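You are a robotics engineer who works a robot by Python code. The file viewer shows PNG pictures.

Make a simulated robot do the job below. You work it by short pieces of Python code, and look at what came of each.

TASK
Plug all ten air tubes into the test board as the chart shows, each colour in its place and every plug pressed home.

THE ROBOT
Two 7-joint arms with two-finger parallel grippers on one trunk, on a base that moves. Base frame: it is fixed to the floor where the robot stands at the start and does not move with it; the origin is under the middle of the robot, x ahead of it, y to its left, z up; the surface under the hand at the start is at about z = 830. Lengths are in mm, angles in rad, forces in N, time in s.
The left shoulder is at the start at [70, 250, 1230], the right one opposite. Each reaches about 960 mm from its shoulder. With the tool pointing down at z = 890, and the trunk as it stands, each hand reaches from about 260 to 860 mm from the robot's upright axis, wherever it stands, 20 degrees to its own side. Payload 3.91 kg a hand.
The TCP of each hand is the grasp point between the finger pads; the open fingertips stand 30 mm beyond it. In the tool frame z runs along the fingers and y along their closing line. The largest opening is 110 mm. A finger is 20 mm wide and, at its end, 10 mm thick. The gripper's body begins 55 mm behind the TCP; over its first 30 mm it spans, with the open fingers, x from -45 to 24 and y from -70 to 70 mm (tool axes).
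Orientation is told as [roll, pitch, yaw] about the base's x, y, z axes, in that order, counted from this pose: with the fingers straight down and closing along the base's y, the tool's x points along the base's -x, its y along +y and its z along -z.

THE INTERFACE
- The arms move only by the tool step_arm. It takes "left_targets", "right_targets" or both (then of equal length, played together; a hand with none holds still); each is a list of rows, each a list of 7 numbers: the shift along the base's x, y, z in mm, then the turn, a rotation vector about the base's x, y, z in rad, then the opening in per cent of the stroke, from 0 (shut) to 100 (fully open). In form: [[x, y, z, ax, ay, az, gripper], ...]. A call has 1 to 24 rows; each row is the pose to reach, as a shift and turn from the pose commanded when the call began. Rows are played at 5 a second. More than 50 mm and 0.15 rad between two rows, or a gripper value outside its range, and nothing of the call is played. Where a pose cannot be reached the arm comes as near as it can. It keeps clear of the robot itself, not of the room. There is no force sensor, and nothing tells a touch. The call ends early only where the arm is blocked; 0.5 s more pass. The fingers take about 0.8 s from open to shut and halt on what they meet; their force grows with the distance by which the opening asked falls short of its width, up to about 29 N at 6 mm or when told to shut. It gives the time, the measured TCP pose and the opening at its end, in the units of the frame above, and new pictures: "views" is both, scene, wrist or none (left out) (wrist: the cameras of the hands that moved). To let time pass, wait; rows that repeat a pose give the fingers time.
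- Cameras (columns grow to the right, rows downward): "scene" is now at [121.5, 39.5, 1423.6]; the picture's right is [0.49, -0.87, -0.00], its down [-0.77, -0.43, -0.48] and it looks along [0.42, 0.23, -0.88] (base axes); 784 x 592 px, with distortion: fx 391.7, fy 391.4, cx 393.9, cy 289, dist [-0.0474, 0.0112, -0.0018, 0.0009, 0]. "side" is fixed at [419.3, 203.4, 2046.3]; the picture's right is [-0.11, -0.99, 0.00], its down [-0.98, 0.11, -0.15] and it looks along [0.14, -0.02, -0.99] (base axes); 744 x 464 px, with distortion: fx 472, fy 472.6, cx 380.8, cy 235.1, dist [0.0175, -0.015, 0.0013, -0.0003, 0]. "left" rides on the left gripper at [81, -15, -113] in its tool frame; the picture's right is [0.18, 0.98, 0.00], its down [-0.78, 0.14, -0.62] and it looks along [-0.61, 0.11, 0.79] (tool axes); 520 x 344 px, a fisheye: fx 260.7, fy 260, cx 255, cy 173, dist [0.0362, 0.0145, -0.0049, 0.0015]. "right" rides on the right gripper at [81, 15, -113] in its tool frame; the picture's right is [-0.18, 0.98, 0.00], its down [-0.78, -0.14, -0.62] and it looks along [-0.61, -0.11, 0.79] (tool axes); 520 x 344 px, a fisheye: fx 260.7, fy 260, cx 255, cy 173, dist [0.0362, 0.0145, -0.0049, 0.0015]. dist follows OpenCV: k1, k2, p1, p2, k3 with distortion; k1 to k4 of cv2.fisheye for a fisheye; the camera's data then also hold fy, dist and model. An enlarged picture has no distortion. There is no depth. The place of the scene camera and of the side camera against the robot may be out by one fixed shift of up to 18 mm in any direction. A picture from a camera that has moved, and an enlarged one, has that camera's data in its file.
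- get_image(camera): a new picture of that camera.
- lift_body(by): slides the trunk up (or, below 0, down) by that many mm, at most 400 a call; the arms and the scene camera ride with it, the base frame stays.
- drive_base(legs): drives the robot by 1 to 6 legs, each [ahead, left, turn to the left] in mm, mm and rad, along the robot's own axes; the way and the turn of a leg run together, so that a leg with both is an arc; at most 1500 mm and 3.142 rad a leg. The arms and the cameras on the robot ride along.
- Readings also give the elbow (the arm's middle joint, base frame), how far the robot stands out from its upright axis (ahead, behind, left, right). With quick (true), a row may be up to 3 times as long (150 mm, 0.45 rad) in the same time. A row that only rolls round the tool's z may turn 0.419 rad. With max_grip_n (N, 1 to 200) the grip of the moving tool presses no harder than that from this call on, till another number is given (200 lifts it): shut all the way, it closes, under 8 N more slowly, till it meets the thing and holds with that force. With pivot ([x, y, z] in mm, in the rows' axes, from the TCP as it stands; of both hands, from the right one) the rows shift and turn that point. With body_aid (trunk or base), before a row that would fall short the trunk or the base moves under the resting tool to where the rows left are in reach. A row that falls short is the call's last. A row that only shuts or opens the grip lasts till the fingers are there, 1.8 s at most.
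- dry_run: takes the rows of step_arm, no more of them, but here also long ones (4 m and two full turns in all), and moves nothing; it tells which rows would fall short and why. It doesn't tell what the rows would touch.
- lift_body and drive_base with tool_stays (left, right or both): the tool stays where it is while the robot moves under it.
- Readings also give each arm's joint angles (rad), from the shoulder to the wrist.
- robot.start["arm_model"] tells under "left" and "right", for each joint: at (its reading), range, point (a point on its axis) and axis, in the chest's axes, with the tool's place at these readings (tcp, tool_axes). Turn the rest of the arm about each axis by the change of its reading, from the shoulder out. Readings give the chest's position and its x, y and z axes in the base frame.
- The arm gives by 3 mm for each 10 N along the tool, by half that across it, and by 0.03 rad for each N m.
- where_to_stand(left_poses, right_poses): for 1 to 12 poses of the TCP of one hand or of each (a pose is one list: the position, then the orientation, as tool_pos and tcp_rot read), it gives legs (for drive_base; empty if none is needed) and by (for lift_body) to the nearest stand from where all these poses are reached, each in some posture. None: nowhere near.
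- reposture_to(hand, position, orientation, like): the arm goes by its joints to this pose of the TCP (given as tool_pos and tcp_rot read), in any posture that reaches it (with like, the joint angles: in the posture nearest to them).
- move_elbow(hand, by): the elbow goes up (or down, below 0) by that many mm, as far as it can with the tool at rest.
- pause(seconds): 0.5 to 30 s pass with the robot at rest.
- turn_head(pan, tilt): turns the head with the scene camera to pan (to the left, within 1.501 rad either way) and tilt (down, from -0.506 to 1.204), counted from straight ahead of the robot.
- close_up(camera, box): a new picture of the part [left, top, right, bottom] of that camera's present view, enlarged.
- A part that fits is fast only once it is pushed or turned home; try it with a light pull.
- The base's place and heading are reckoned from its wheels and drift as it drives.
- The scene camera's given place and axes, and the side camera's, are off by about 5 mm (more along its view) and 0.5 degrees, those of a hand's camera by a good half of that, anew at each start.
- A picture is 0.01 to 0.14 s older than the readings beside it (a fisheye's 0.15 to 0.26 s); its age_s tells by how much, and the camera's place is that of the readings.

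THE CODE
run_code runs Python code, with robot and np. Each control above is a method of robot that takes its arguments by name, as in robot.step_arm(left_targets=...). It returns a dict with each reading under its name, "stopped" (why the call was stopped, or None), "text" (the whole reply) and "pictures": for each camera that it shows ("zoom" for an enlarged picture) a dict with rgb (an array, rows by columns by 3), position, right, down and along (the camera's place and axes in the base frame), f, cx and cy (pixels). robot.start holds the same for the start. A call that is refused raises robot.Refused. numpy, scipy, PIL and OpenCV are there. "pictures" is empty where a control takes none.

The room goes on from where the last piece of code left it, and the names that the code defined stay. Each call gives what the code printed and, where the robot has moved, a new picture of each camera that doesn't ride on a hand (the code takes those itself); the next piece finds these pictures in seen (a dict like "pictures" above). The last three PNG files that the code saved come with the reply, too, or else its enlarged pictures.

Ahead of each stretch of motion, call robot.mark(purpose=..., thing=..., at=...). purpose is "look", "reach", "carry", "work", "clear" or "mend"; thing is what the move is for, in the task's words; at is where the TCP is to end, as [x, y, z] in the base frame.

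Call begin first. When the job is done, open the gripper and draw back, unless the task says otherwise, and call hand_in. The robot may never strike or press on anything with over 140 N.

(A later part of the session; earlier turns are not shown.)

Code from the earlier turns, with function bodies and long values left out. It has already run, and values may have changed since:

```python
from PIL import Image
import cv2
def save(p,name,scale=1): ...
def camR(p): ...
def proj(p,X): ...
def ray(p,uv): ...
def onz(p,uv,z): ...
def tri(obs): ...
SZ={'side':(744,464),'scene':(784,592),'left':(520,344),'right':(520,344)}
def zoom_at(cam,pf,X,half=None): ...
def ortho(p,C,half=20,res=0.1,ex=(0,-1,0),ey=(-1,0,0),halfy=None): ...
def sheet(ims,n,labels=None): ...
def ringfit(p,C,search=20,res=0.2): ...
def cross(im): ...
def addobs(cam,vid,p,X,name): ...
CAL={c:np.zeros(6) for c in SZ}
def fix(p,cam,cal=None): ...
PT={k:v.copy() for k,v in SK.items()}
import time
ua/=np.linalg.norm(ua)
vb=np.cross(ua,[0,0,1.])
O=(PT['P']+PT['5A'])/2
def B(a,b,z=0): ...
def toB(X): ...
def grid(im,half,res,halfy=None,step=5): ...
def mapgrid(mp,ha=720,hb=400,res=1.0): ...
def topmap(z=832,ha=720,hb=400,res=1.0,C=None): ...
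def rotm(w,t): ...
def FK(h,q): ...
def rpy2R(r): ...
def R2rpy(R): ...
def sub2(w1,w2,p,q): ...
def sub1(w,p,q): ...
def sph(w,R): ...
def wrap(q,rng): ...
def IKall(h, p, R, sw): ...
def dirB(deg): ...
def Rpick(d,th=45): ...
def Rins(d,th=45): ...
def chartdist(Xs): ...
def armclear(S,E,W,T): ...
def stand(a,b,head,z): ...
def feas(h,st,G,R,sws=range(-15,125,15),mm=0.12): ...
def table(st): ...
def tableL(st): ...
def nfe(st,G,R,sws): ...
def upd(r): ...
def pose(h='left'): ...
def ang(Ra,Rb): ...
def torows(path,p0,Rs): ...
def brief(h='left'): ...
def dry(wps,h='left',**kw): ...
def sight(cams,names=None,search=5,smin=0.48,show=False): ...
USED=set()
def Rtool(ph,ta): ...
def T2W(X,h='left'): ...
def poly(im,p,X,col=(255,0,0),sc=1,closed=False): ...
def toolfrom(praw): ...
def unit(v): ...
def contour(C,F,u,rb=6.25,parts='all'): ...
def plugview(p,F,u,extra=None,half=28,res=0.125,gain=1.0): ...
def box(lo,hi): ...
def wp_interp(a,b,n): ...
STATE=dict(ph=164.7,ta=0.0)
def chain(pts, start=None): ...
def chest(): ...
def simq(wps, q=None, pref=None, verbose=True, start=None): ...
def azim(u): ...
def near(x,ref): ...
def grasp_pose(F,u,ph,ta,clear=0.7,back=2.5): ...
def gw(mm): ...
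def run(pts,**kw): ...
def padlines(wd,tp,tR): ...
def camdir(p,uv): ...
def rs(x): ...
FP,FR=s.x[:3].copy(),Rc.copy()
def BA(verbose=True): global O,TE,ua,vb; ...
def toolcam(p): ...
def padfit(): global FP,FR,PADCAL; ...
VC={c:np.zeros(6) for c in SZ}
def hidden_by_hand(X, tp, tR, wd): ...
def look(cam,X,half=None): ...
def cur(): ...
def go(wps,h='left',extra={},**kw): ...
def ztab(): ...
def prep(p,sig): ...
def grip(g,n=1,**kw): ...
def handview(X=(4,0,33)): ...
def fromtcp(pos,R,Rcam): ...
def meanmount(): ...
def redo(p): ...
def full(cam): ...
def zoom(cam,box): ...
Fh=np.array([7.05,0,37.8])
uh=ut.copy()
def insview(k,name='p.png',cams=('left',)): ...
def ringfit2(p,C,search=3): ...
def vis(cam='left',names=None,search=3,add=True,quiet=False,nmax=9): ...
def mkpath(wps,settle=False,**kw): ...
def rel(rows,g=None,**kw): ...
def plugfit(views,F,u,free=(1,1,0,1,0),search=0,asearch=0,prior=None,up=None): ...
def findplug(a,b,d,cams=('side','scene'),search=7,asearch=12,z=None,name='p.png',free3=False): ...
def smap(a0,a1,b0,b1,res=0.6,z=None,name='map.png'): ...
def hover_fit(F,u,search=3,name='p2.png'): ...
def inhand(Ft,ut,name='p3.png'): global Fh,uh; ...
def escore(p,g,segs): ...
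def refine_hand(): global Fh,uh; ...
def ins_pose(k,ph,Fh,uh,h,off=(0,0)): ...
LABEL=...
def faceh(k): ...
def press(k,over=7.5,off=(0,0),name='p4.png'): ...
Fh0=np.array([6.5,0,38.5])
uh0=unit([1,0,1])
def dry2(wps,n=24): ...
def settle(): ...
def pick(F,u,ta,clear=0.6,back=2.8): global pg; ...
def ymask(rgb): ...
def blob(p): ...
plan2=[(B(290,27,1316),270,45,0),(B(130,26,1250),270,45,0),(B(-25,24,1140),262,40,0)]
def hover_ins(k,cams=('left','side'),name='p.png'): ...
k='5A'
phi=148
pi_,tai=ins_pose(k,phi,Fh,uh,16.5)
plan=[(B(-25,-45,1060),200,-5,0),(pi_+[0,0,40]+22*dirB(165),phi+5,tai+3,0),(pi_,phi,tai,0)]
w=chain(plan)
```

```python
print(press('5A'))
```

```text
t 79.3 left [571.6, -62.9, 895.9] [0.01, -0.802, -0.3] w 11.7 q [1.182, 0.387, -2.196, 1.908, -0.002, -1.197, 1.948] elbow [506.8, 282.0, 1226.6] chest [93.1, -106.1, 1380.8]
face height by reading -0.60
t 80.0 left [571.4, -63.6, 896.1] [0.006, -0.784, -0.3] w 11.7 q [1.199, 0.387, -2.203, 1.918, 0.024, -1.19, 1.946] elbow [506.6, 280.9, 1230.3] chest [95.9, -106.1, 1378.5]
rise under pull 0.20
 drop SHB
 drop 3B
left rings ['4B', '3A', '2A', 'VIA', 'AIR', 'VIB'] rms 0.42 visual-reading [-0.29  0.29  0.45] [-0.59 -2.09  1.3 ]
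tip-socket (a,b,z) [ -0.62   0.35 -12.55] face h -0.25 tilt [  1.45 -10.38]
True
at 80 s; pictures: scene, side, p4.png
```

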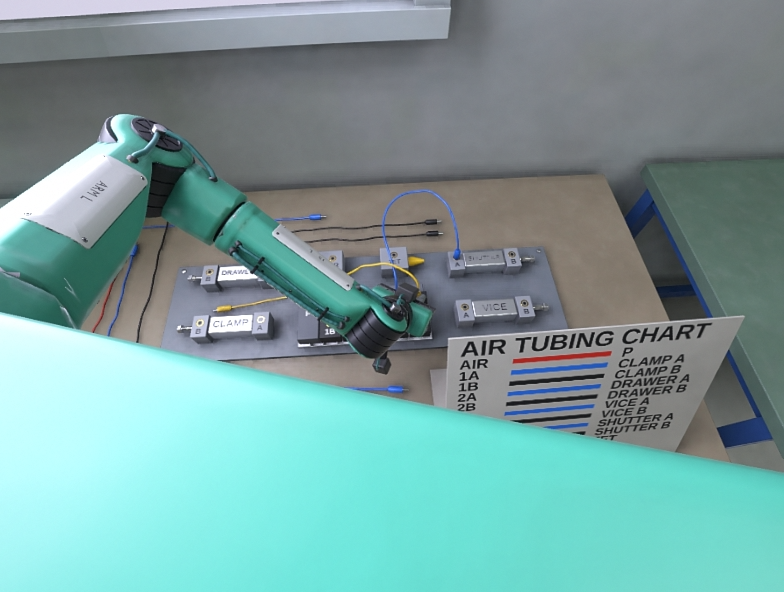

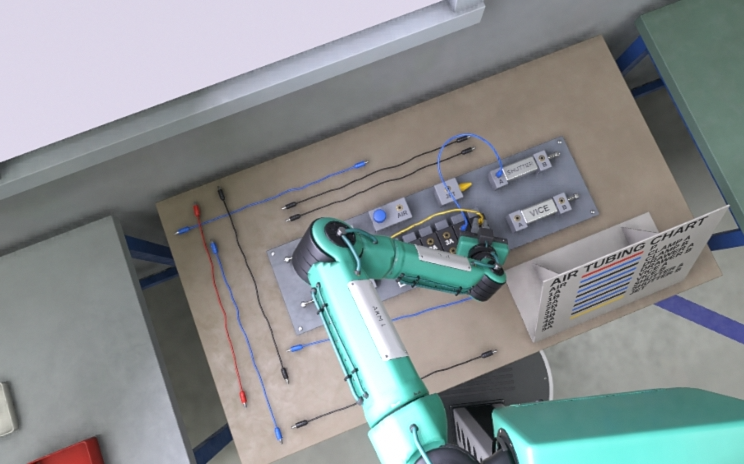

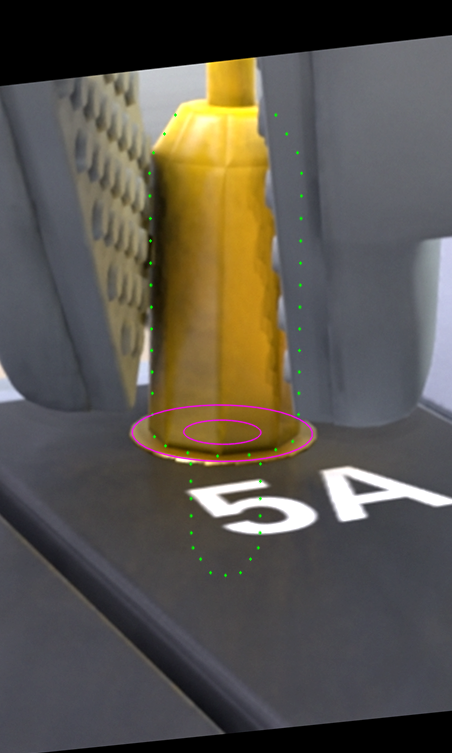

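```python
vis('scene',add=False)
pa=look('side',B(-421,135,830)); pb=look('scene',B(-421,135,830))
Image.fromarray(np.hstack([grid(ortho(p,B(-410,125,830),25,0.1,-ua,-vb),25,0.1) for p in (pa,pb)])).save('c.png')
Fp,up_=findplug(298,25,92,cams=('scene',),z=ztab()+16,search=9)
```

```text
scene rings ['VIA', 'CLA', 'VIB', 'JET', 'AIR', 'CLB', 'SHB', 'DRB'] rms 0.16 
plug [307.17  16.84 836.55] above table 16.0 dir 95.4 pitch 0.0 score 0.65
at 80 s; pictures: c.png, p.png
```

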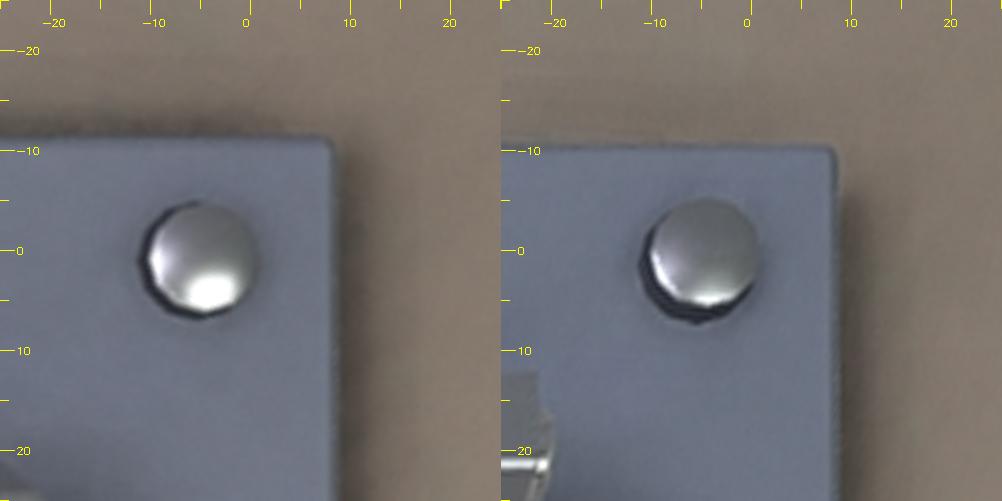

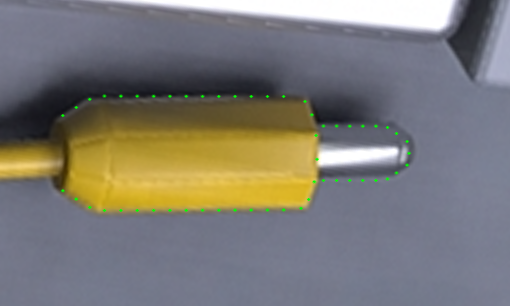

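```python
Fp,up_=findplug(308,18,95,cams=('scene',),z=ztab()+14,search=3,asearch=0)
php=near(azim(up_),90); tap=45; pg=grasp_pose(Fp,up_,php,tap)
def release(g=22):
    robot.mark(purpose='clear',thing='the plug just pressed home',at=list(map(float,pose()[0]-35*pose()[1][:,2])))
    grip(gw(g)); tp,tR=cur(); return (tp-38*tR[:,2]+[0,0,6],STATE['ph'],STATE['ta'],gw(g))
tp,tR=pose()
plan=[(tp-38*tR[:,2]+[0,0,6],148,STATE['ta'],gw(22)),(B(20,-70,1000),130,-25,gw(20)),(B(230,-5,985),105,25,gw(19)),(pg+[0,0,70]-8*ua,php,tap,gw(19)),(pg+[0,0,22],php,tap,gw(19))]
w=chain(plan); q,_,_=simq(w); print(dry2(w))
pi_,tai=ins_pose('JET',85,Fh0,uh0,16)
plan2=[(pg,php,tap,0),(pg+[0,0,80]-15*ua,php,38,0),(B(120,80,1030),88,-20,0),(pi_+[0,0,35]+35*dirB(85),85,tai,0),(pi_,85,tai,0)]
w2=chain(plan2,plan[-1]); simq(w2,q,start=w[-1][:2]); print(dry2(w+w2))
```

```text
plug [308.64  17.54 834.55] above table 14.0 dir 96.4 pitch 0.0 score 0.66
sim q [ 1.25  0.79 -2.18  1.69  1.11 -1.58 -0.03] margins [1.4  0.82 0.32 0.2  1.59 0.38 1.07] worst 0.0 elbow [ 397.37  -22.29 1278.41]
every row is in reach
sim q [ 1.03  0.72 -1.63  1.48  1.93 -0.54 -1.07] margins [1.56 1.12 0.4  0.55 0.92 0.42 1.93] worst 0.0 elbow [ 377.83  -35.91 1217.51]
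every row is in reach
at 80 s; pictures: scene, side, p.png
```

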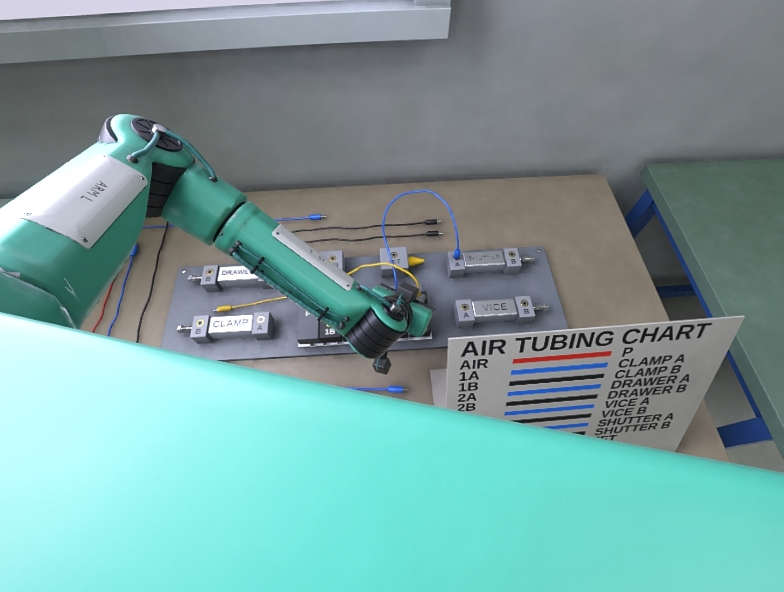

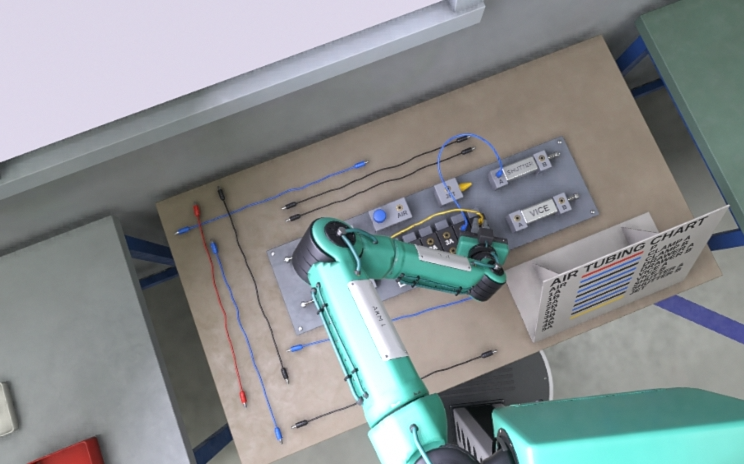

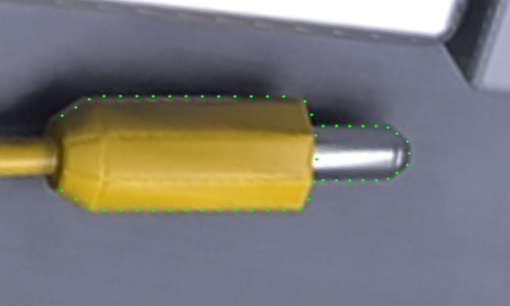

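```python
plan[0]=release(22)
robot.mark(purpose='reach',thing='second plug of the yellow tube',at=list(map(float,pg)))
if run(plan,settle=True):
    F2,u2,s=hover_fit(Fp,up_,search=5); save(zoom('scene',[140,120,500,380]),'s.png')
```

```text
t 80.7 left [571.2, -62.1, 899.6] [0.006, -0.781, -0.3] w 21.7 q [1.203, 0.387, -2.201, 1.922, 0.031, -1.19, 1.943] elbow [509.7, 285.1, 1231.9] chest [94.4, -104.3, 1378.8]
err [-0.13 -0.32 -0.34] [ 0.01 -3.8  -1.37]
t 84.9 left [510.2, 310.0, 879.2] [0.005, 0.784, -1.191] w 19.2 q [1.26, 0.785, -2.192, 1.696, 1.11, -1.581, -0.016] elbow [440.5, 415.4, 1279.7] chest [94.6, -103.8, 1379.7]
left rings ['CLB', 'DRB'] rms 0.09 visual-reading [0.97 0.14 0.52] [-0.66 -0.07  2.28]
hand cam plug [307.91  17.27 834.55] dir 95.9 score 0.55 moved [-0.06 -0.78  0.  ]
at 85 s; pictures: scene, side, p2.png, s.png
```

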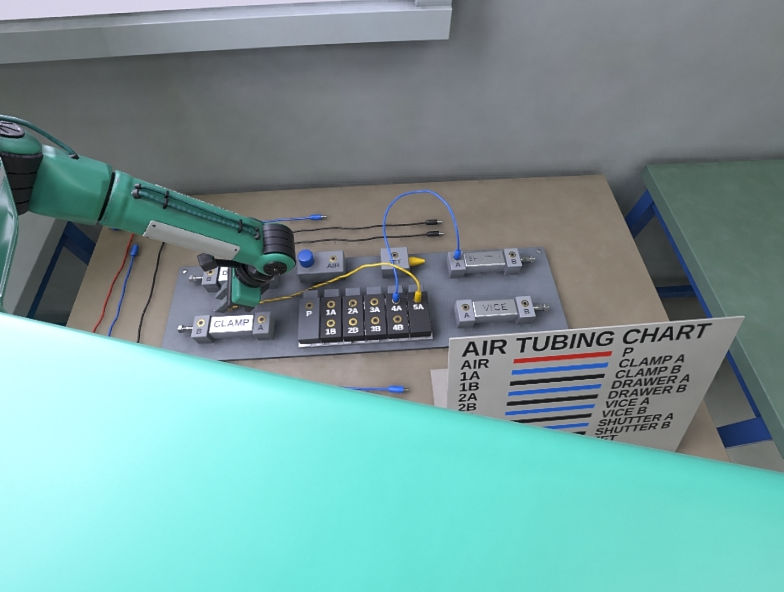

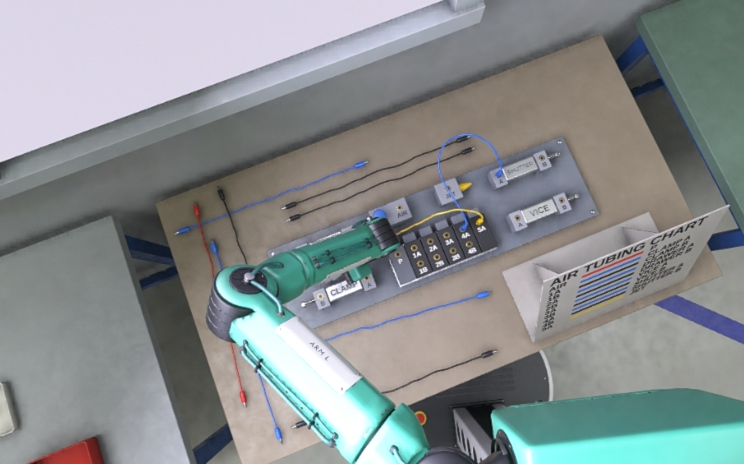

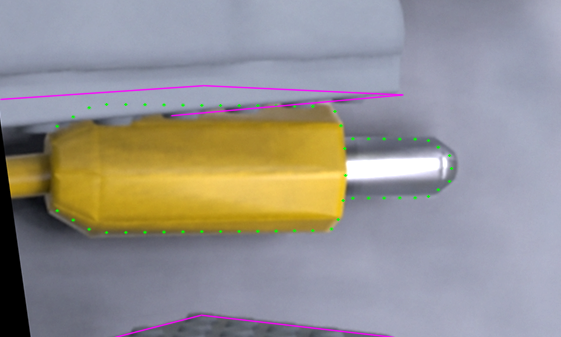

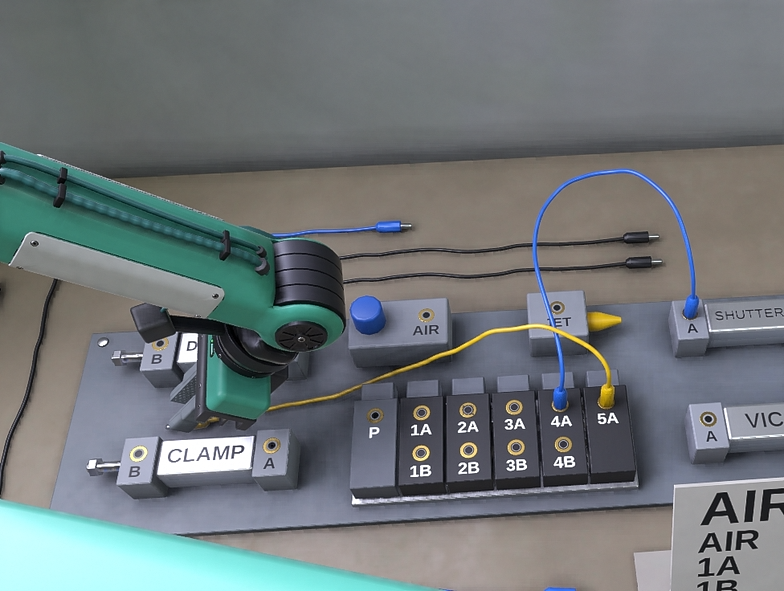

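```python
if pick(F2,u2,45):
    k='JET'; phi=65
    pi_,tai=ins_pose(k,phi,Fh,uh,16.5)
    plan=[(pg+[0,0,80]-15*ua,STATE['ph'],38,0),(B(120,95,1030),80,-20,0),(pi_+[0,0,35]+35*dirB(phi),phi,tai,0),(pi_,phi,tai,0)]
    w=chain(plan); simq(w); t_=dry2(w); print(t_)
    if t_.startswith('every'):
        robot.mark(purpose='carry',thing='yellow tube, second plug to JET',at=list(map(float,pi_)))
        if run(plan,vmax=30):
            settle(); hover_ins(k,('left','scene')); save(zoom('scene',[220,100,580,360]),'s.png')
```

```text
err [ 0.28 -0.76  0.66] [ 2.94 -0.37  2.64]
t 85.9 left [510.4, 308.4, 858.1] [0.002, 0.788, -1.198] w 19.5 q [1.218, 0.756, -2.192, 1.646, 1.094, -1.555, -0.017] elbow [441.6, 409.4, 1264.3] chest [94.6, -104.2, 1379.8]
t 86.5 left [509.2, 308.1, 859.1] [-0.001, 0.781, -1.2] w 11.8 q [1.218, 0.757, -2.19, 1.648, 1.096, -1.553, -0.021] elbow [442.4, 407.8, 1265.2] chest [94.2, -104.7, 1379.2]
in hand [ 5.75  0.   40.26] shift 0.68 score 0.48 corner behind face 4.2
sim q [ 1.04  0.63 -1.59  1.27  2.14 -0.88 -1.52] margins [1.55 1.03 0.4  0.58 0.71 0.42 1.48] worst 0.0 elbow [ 343.16  -23.26 1212.4 ]
every row is in reach
err [ 0.73 -0.07 -2.26] [-0.2   0.03  1.61]
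t 90.9 left [690.9, 21.6, 916.2] [0.0, -0.79, -1.739] w 11.8 q [1.045, 0.632, -1.595, 1.292, 2.128, -0.873, -1.508] elbow [451.3, 363.5, 1213.8] chest [96.2, -104.9, 1378.6]
left rings ['JET', '2A', '3A', '2B', '3B', '4B', 'VIA'] rms 0.23 visual-reading [-0.18  0.5  -0.79] [ 0.21  0.93 -1.09]
hand refit: shift along -0.43 face y 0.27 tip y 0.28 score 0.56
tip-socket (a,b,z) [0.28 0.79 1.59] face h 13.89 tilt [-0.75 -0.03]
at 91 s; pictures: scene, side, p3.png, p.png, s.png
```

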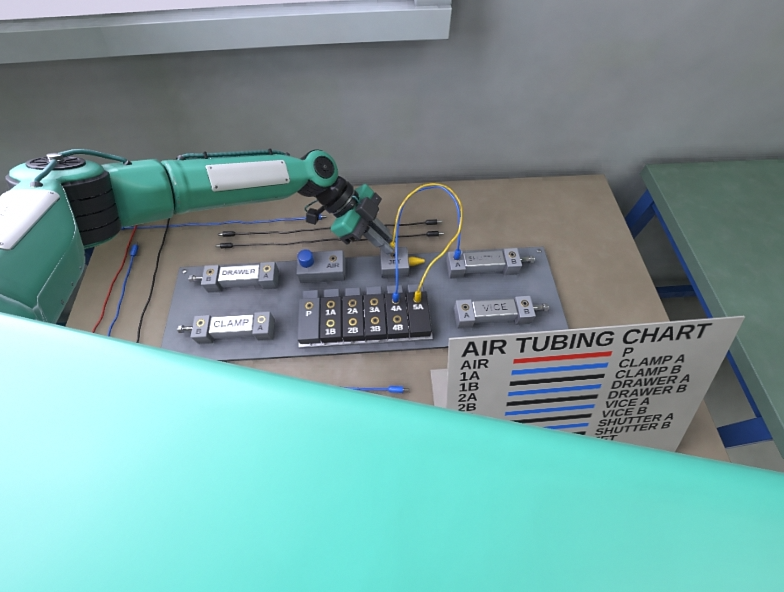

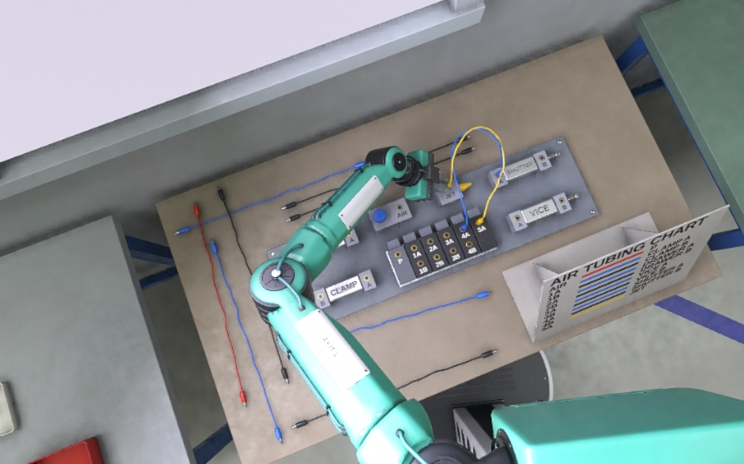

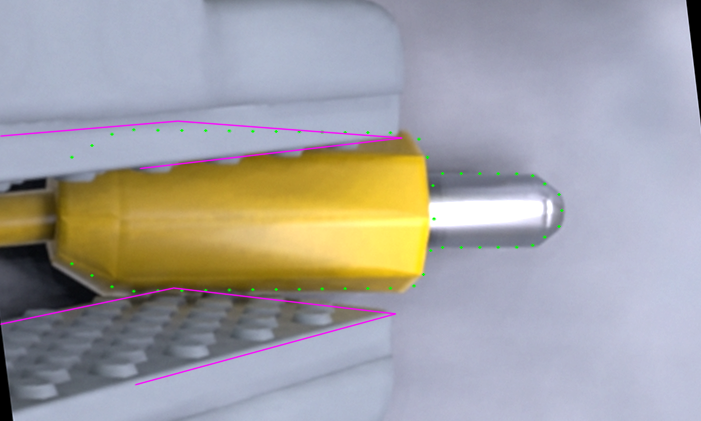

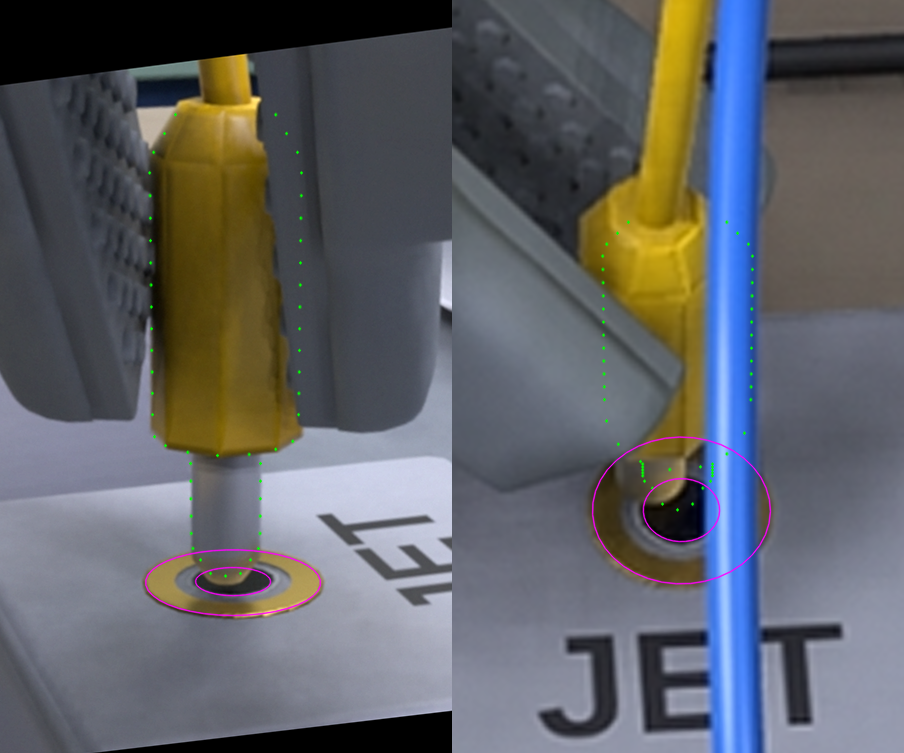

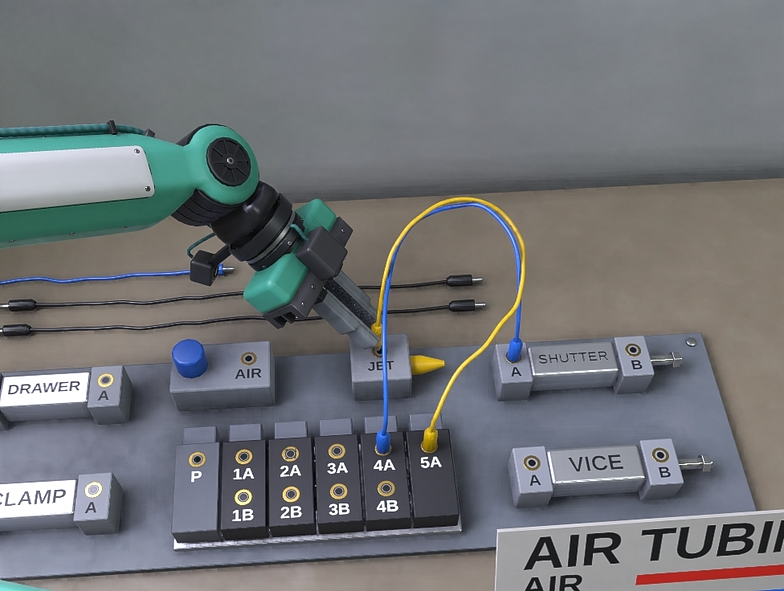

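```python
def stereo_hand(cam='scene',rng=3.0,apply=True):
    # slide the plug along the hand camera's line of sight to match a fixed camera
    global Fh
    tp,tR=cur(); Fw=tp+tR@Fh; uw=tR@uh; p=look(cam,Fw); w=unit(Fh-6*uh-FP); ww=tR@w
    g=prep(p,max(0.8,0.3*p['f']/np.linalg.norm(Fw-p['position']))); ds=np.arange(-rng,rng+.01,0.2)
    sc=np.array([escore(p,g,contour(p['position'],Fw+d*ww,uw,6.3)) for d in ds]); i=sc.argmax()
    print(cam,'depth shift %.1f'%ds[i],'scores',np.round(sc[::3],2))
    if apply: Fh=Fh+ds[i]*w
    return ds[i]
vis('scene',add=False); stereo_hand('scene'); insview(k,cams=('left','scene','side'))
```

```text
scene rings ['3B', '4B', '2B', '1B', '3A', '2A', 'VIA', '1A', 'P'] rms 0.15 
scene depth shift -1.8 scores [0.42 0.4  0.48 0.46 0.46 0.46 0.47 0.41 0.35 0.3  0.29]
tip-socket (a,b,z) [1.93 1.33 2.08] face h 14.38 tilt [-0.75 -0.03]
at 91 s; pictures: p.png
```

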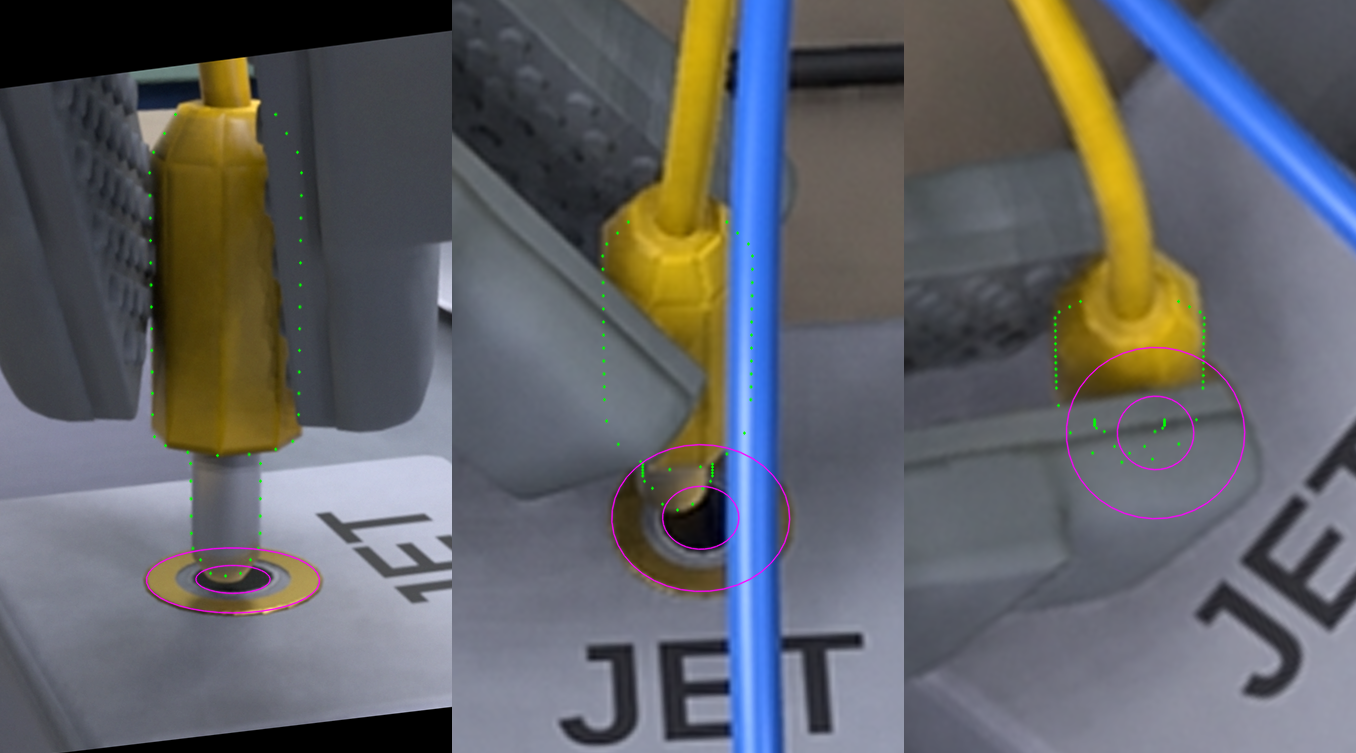

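```python
def press(k,over=7.5,off=(0,0),name='p4.png'):
    tp,tR=cur(); d=PT[k]+off[0]*ua+off[1]*vb-(tp+tR@(Fh+11*uh)); d[2]=0; h=faceh(k); z0=pose()[0][2]
    robot.mark(purpose='work',thing='press the plug home in '+LABEL.get(k,k),at=list(map(float,tp+d-[0,0,h])))
    hs=([max(h-1,min(h,14.5)),13.0] if np.linalg.norm(d)>1.3 else [min(h-1.0,14)])+[10.5,6,1.5,-3,-over+1.5,-over]
    rel([d+[0,0,x-h] for x in hs]); USED.add(k)
    hn=h+pose()[0][2]-z0; print('face height by reading %.2f'%hn)
    if hn>1.5: vis(add=False); insview(k,name); return False
    robot.mark(purpose='work',thing='light pull on the plug in '+LABEL.get(k,k),at=list(map(float,pose()[0])))
    z1=pose()[0][2]; rel([[0,0,over*0.6],[0,0,over+1.5],[0,0,over+2.5]]); print('rise under pull %.2f'%(pose()[0][2]-z1))
    vis(add=False); insview(k,name); return pose()[0][2]-z1<1.4 and faceh(k)<0.9
print(press('JET'))
smap(-420,180,-120,300,0.6)
```

```text
t 93.4 left [689.4, 20.7, 900.3] [0.0, -0.802, -1.741] w 11.8 q [1.023, 0.609, -1.595, 1.243, 2.155, -0.871, -1.559] elbow [453.4, 359.1, 1198.9] chest [93.1, -104.9, 1379.8]
face height by reading -1.52
t 94.1 left [688.9, 19.8, 901.1] [-0.002, -0.786, -1.739] w 11.8 q [1.031, 0.616, -1.604, 1.265, 2.133, -0.86, -1.529] elbow [454.5, 362.8, 1202.6] chest [96.5, -104.8, 1378.7]
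rise under pull 0.80
left rings ['2A', '3A', '3B', '4B'] rms 0.80 visual-reading [ 1.14  0.31 -0.09] [-2.31  0.69 -0.64]
tip-socket (a,b,z) [  0.15   0.2  -12.36] face h -0.06 tilt [-1.22  1.64]
True
at 94 s; pictures: scene, side, p4.png, map.png
```

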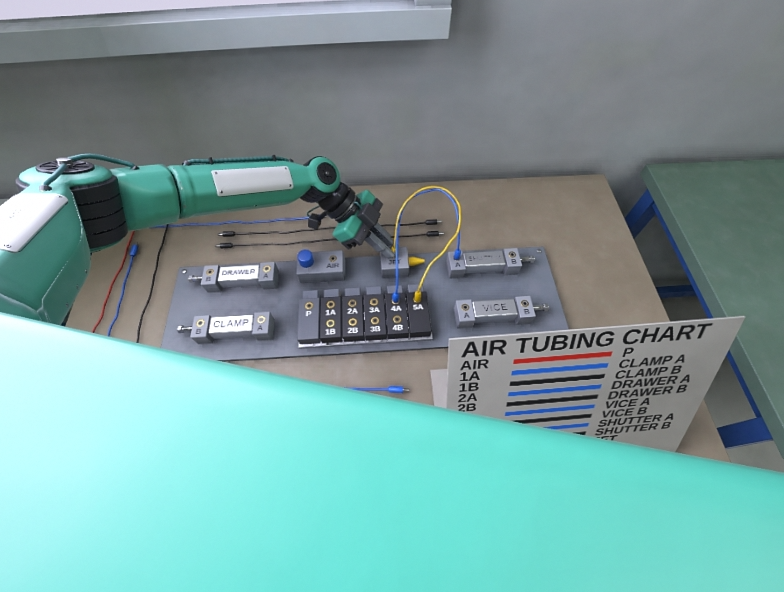

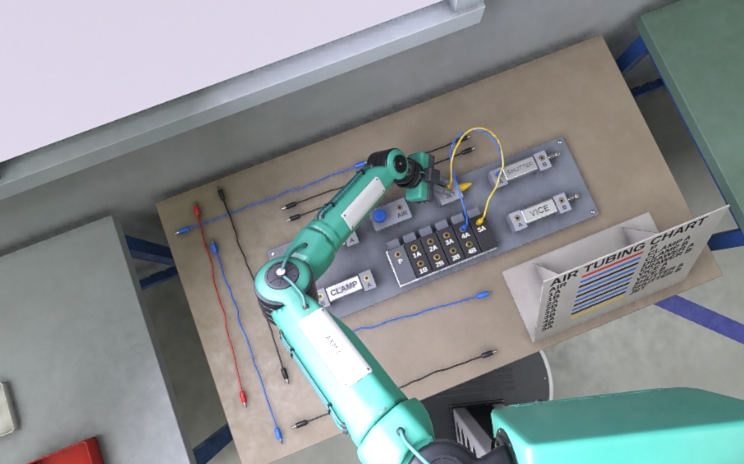

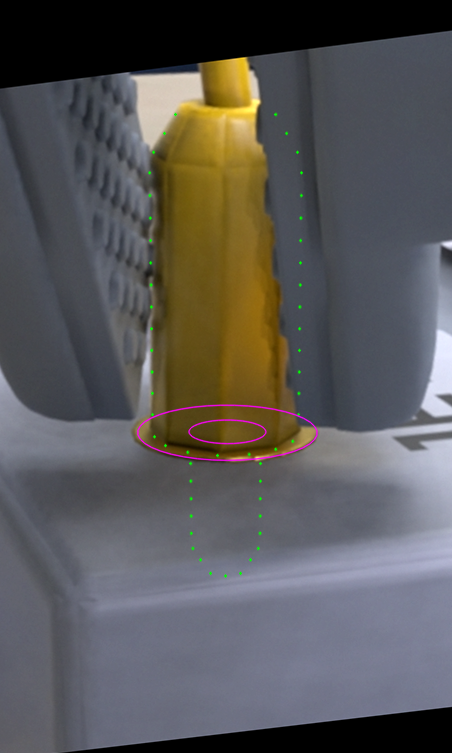

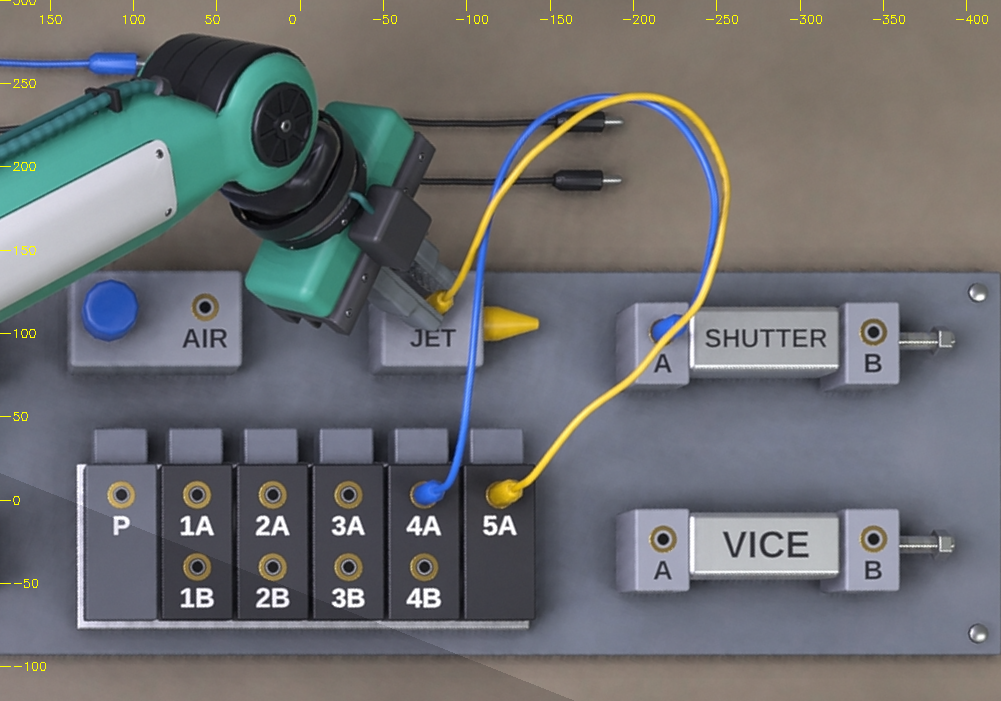

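```python
def cmask(rgb,col):
    h=cv2.cvtColor(rgb,cv2.COLOR_RGB2HSV).astype(int); H,S,V=h[...,0],h[...,1],h[...,2]
    return {'y':(H>18)&(H<32)&(S>140)&(V>80),'b':(H>102)&(H<120)&(S>130)&(V>80),'r':((H<6)|(H>172))&(S>140)&(V>70),'k':(V<62)&(S<90)}[col].astype(np.uint8)
def cloud(cols,a0=-400,a1=400,zlo=900,zhi=1140):
    pa=fix(full('side'),'side'); pb=fix(full('scene'),'scene',CAL['scene']+VC['scene'])
    cs=np.array([B(a,b,z) for a in (a0,a1) for b in (-150,230) for z in (870,1090)]); ps=[]
    for cam,pf in (('side',pa),('scene',pb)):
        uv=proj(pf,cs); W,H=SZ[cam]; bx=[max(0,uv[:,0].min()),max(0,uv[:,1].min()),min(W,uv[:,0].max()),min(H,uv[:,1].max())]
        ps.append(fix(zoom(cam,bx),cam,CAL[cam]+VC[cam]))
    out={}
    for c in cols:
        m1=cmask(ps[0]['rgb'],c); m2=cmask(ps[1]['rgb'],c); ii,jj=np.nonzero(m1); sel=slice(None,None,3)
        d=np.stack([(jj[sel]-ps[0]['cx'])/ps[0]['f'],(ii[sel]-ps[0]['cy'])/ps[0]['f'],np.ones(len(ii[sel]))],1)@camR(ps[0]); P=[]
        for z in np.arange(zlo,zhi,2.):
            X=ps[0]['position']+d*((z-ps[0]['position'][2])/d[:,2:3]); uv=np.round(proj(ps[1],X)).astype(int); h,w_=m2.shape
            ok=(uv[:,0]>=0)&(uv[:,0]<w_)&(uv[:,1]>=0)&(uv[:,1]<h); ok[ok]=m2[uv[ok,1],uv[ok,0]]>0; P.append(X[ok])
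        out[c]=np.vstack(P)
    return out
def hand_pts(p,R,wd=20):
    bx=[((-10,-wd/2-12,-40),(10,wd/2+12,30)),((-24,-57,-115),(24,57,-55)),((-45,-18,-110),(-24,18,-68)),((68,-32,-140),(100,-2,-108)),((35,-25,-150),(80,-5,-125)),((-40,-40,-235),(40,40,-115))]
    return [[np.array(l)@R.T+p for l in box(*b)] for b in bx]
def plot3(cl,poses=[],a0=-420,a1=420,name='v.png',s=1.2):
    W=int((a1-a0)*s); im=np.full((int(560*s),W,3),235,np.uint8); im2=np.full((int(360*s),W,3),235,np.uint8); im3=np.full((int(560*s),int(360*s),3),235,np.uint8)
    def uv(X):
        X=np.atleast_2d(X); a=(X-O)@ua;b=(X-O)@vb;z=X[:,2]
        return [np.stack(t,1).astype(np.int32) for t in (((a1-a)*s,(320-b)*s),((a1-a)*s,(1170-z)*s),((z-810)*s,(320-b)*s))]
    for k,X in PT.items():
        for I,q in zip((im,im2,im3),uv(X)): cv2.circle(I,tuple(map(int,q[0])),5,(200,160,0),-1 if k in USED else 1)
        cv2.putText(im,k,tuple(map(int,uv(X)[0][0]+[-10,18])),0,0.4,(0,0,0))
    ch=np.array([B(-124,-330,828),B(-124,-177,1085),B(-543,-177,1085),B(-543,-330,828)])
    for I,q in zip((im,im2,im3),uv(ch)): cv2.polylines(I,[q],True,(120,120,120))
    for c,P in cl.items():
        col={'y':(210,170,0),'b':(0,80,255),'r':(230,0,0),'k':(0,0,0)}[c]
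        for I,q in zip((im,im2,im3),uv(P)):
            ok=(q[:,0]>=0)&(q[:,0]<I.shape[1])&(q[:,1]>=0)&(q[:,1]<I.shape[0]); I[q[ok,1],q[ok,0]]=col
    for p,R in poses:
        for bl in hand_pts(p,R):
            for l in bl:
                for I,q in zip((im,im2,im3),uv(l)): cv2.polylines(I,[q],False,(0,150,100))
    top=np.hstack([im,im3]); bot=np.hstack([im2,np.full((im2.shape[0],im3.shape[1],3),255,np.uint8)])
    Image.fromarray(np.vstack([top,bot])).save(name)
vis('scene',add=False); CL=cloud('by',-350,50)
F_=B(-180,192,ztab()+6); plot3(CL,[(grasp_pose(F_,-ua,270,45),Rtool(270,45))],a0=-400,a1=250)
```

```text
scene rings ['3B', '4B', '2B', '1B', '3A', '2A', 'VIA', '1A', 'P'] rms 0.16
at 94 s; pictures: v.png
```

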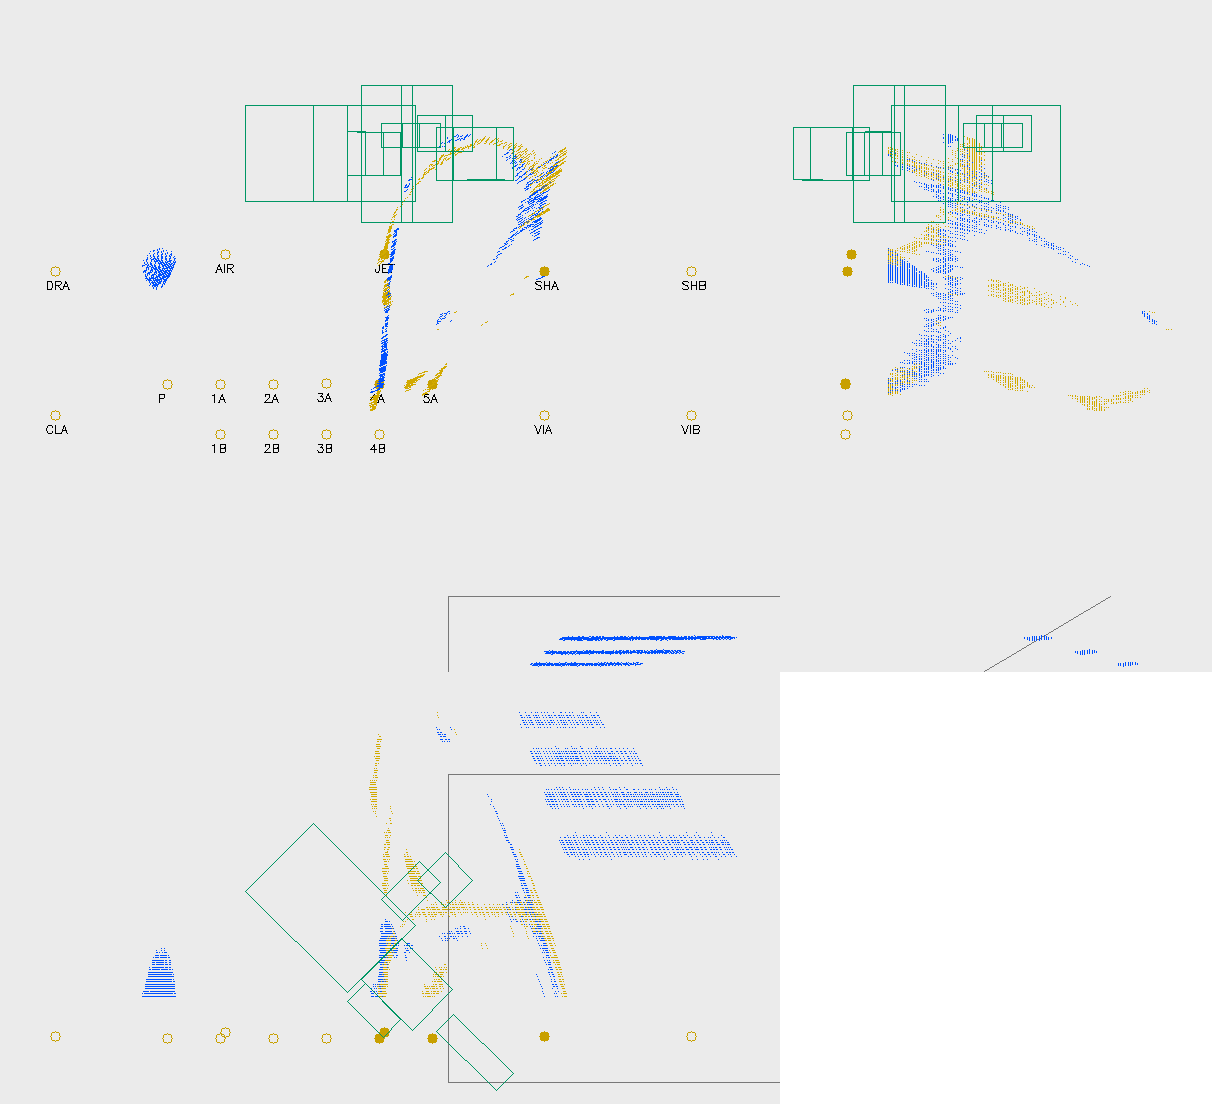

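```python
Fp,up_=findplug(333,228,90,cams=('side',))
php=near(azim(up_),90); tap=45; pg=grasp_pose(Fp,up_,php,tap)
tp,tR=pose()
plan=[(tp-38*tR[:,2]+[0,0,6],STATE['ph'],STATE['ta'],gw(22)),(B(120,170,990),75,-15,gw(24)),(pg+[0,0,75]-20*ua,php,tap-5,gw(24)),(pg+[0,0,22],php,tap,gw(24))]
w=chain(plan); q,_,_=simq(w); print(dry2(w))
pi_,tai=ins_pose('4B',165,Fh0,uh0,16)
plan2=[(pg,php,tap,0),(pg+[0,0,35]+30*ua,php,45,0),(pg+[0,0,60]+160*ua,90,45,0),(B(330,190,1050),105,25,0),(B(90,10,1090),140,-15,0),(pi_+[0,0,45]+30*dirB(140),165,tai,0),(pi_,165,tai,0)]
w2=chain(plan2,plan[-1]); simq(w2,q,start=w[-1][:2]); t_=dry2(w+w2); print(t_)
if t_.startswith('every'):
    plan[0]=release(22)
    robot.mark(purpose='reach',thing='left plug of the outer far black tube',at=list(map(float,pg)))
    if run(plan,settle=True): F2,u2,s=hover_fit(Fp,up_,search=4)
```

```text
plug [332.76 226.4  826.55] above table 6.0 dir 88.8 pitch 0.0 score 0.67
sim q [ 1.25  0.59 -2.15  1.01  1.17 -1.39 -0.6 ] margins [1.51 0.99 0.41 0.98 0.72 0.6  1.47] worst 0.0 elbow [ 323.11    6.74 1263.57]
every row is in reach
sim q [ 0.89  0.48 -1.91  2.04 -0.05 -1.55  1.88] margins [1.43 0.89 0.43 0.16 1.41 0.37 1.12] worst 0.0 elbow [ 298.65  -45.21 1147.78]
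every row is in reach
t 95.1 left [688.3, 19.8, 905.8] [0.004, -0.793, -1.742] w 21.4 q [1.031, 0.62, -1.599, 1.269, 2.136, -0.862, -1.532] elbow [452.3, 363.0, 1208.2] chest [97.0, -105.1, 1379.6]
err [ 2.11  0.95 -1.94] [5.22 6.38 1.34]
t 98.5 left [703.7, 388.3, 869.6] [-0.007, 0.792, -1.329] w 23.4 q [1.262, 0.574, -2.175, 1.009, 1.183, -1.389, -0.595] elbow [487.7, 347.0, 1265.1] chest [96.9, -104.6, 1380.1]
left rings ['DRB'] rms 0.10 visual-reading [-0.73 -0.95  0.83] [-0.65  0.7   2.52]
hand cam plug [333.22 225.76 826.55] dir 90.3 score 0.64 moved [-0.74  0.28  0.  ]
at 99 s; pictures: scene, side, p.png, p2.png
```

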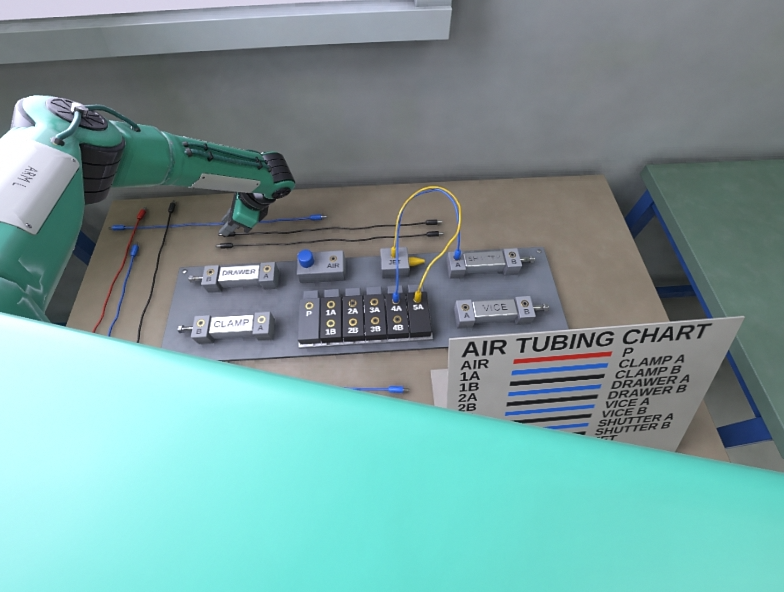

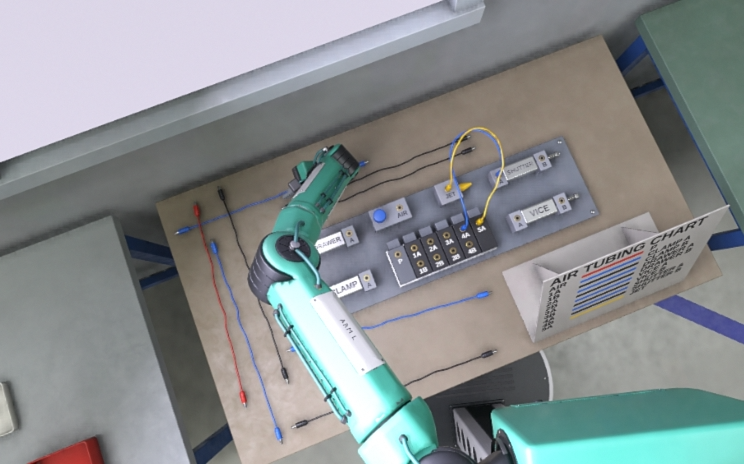

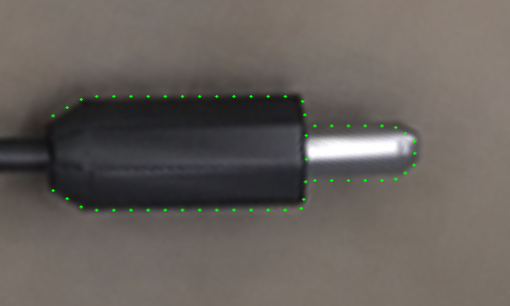

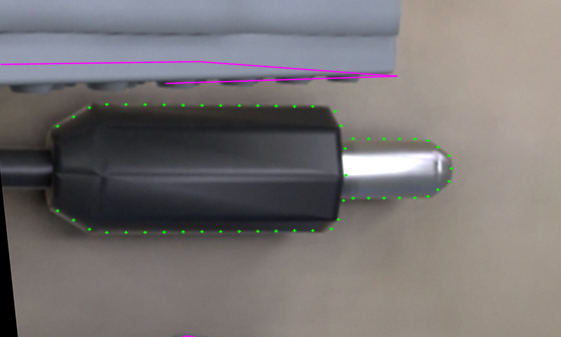

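```python
if pick(F2,u2,45):
    k='4B'; phi=165; php=STATE['ph']
    pi_,tai=ins_pose(k,phi,Fh,uh,17.5)
    plan=[(pg+[0,0,30]+30*ua,php,45,0),(pg+[0,0,55]+165*ua,90,45,0),(B(330,195,1040),105,25,0),(B(90,20,1090),140,-15,0),(pi_+[0,0,45]+30*dirB(140),phi,tai,0),(pi_,phi,tai,0)]
    w=chain(plan); simq(w); t_=dry2(w); print(t_)
    if t_.startswith('every'):
        robot.mark(purpose='carry',thing='black tube, first plug to 4B',at=list(map(float,pi_)))
        if run(plan,vmax=33):
            settle(); hover_ins(k,('left','side')); smap(-420,400,-120,320,0.7)
```

```text
err [0.69 0.26 0.36] [-0.38 -0.11 -2.86]
t 99.6 left [702.4, 387.8, 849.8] [0.0, 0.785, -1.302] w 23.4 q [1.213, 0.548, -2.157, 0.939, 1.187, -1.361, -0.595] elbow [486.4, 341.2, 1246.1] chest [97.1, -104.8, 1380.1]
t 100.2 left [701.9, 387.9, 848.2] [-0.003, 0.787, -1.304] w 10.8 q [1.211, 0.546, -2.157, 0.935, 1.187, -1.361, -0.597] elbow [488.5, 342.1, 1246.5] chest [97.0, -104.8, 1380.1]
in hand [ 6.53  0.   37.21] shift 0.17 score 0.47 corner behind face 2.7
sim q [ 0.89  0.48 -1.91  2.03 -0.05 -1.54  1.88] margins [1.45 0.89 0.42 0.17 1.41 0.38 1.13] worst 0.0 elbow [ 299.07  -45.49 1148.39]
every row is in reach
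err [0.24 0.31 1.  ] [5.66 0.82 7.93]
t 107.3 left [518.8, -38.0, 914.0] [0.008, -0.783, 0.007] w 11.4 q [0.887, 0.48, -1.904, 2.037, -0.051, -1.56, 1.873] elbow [438.2, 316.0, 1150.0] chest [95.0, -105.5, 1380.2]
left rings ['3B', '4B', '2B', '1B', '3A', '2A', '1A', 'VIA', 'P'] rms 0.52 visual-reading [-0.98 -0.27 -0.41] [0.05 0.75 2.25]
hand refit: shift along 0.69 face y -0.45 tip y -0.72 score 0.61
tip-socket (a,b,z) [ 0.01 -0.63  5.32] face h 17.61 tilt [  0.68 -18.18]
at 108 s; pictures: scene, side, p3.png, p.png, map.png
```

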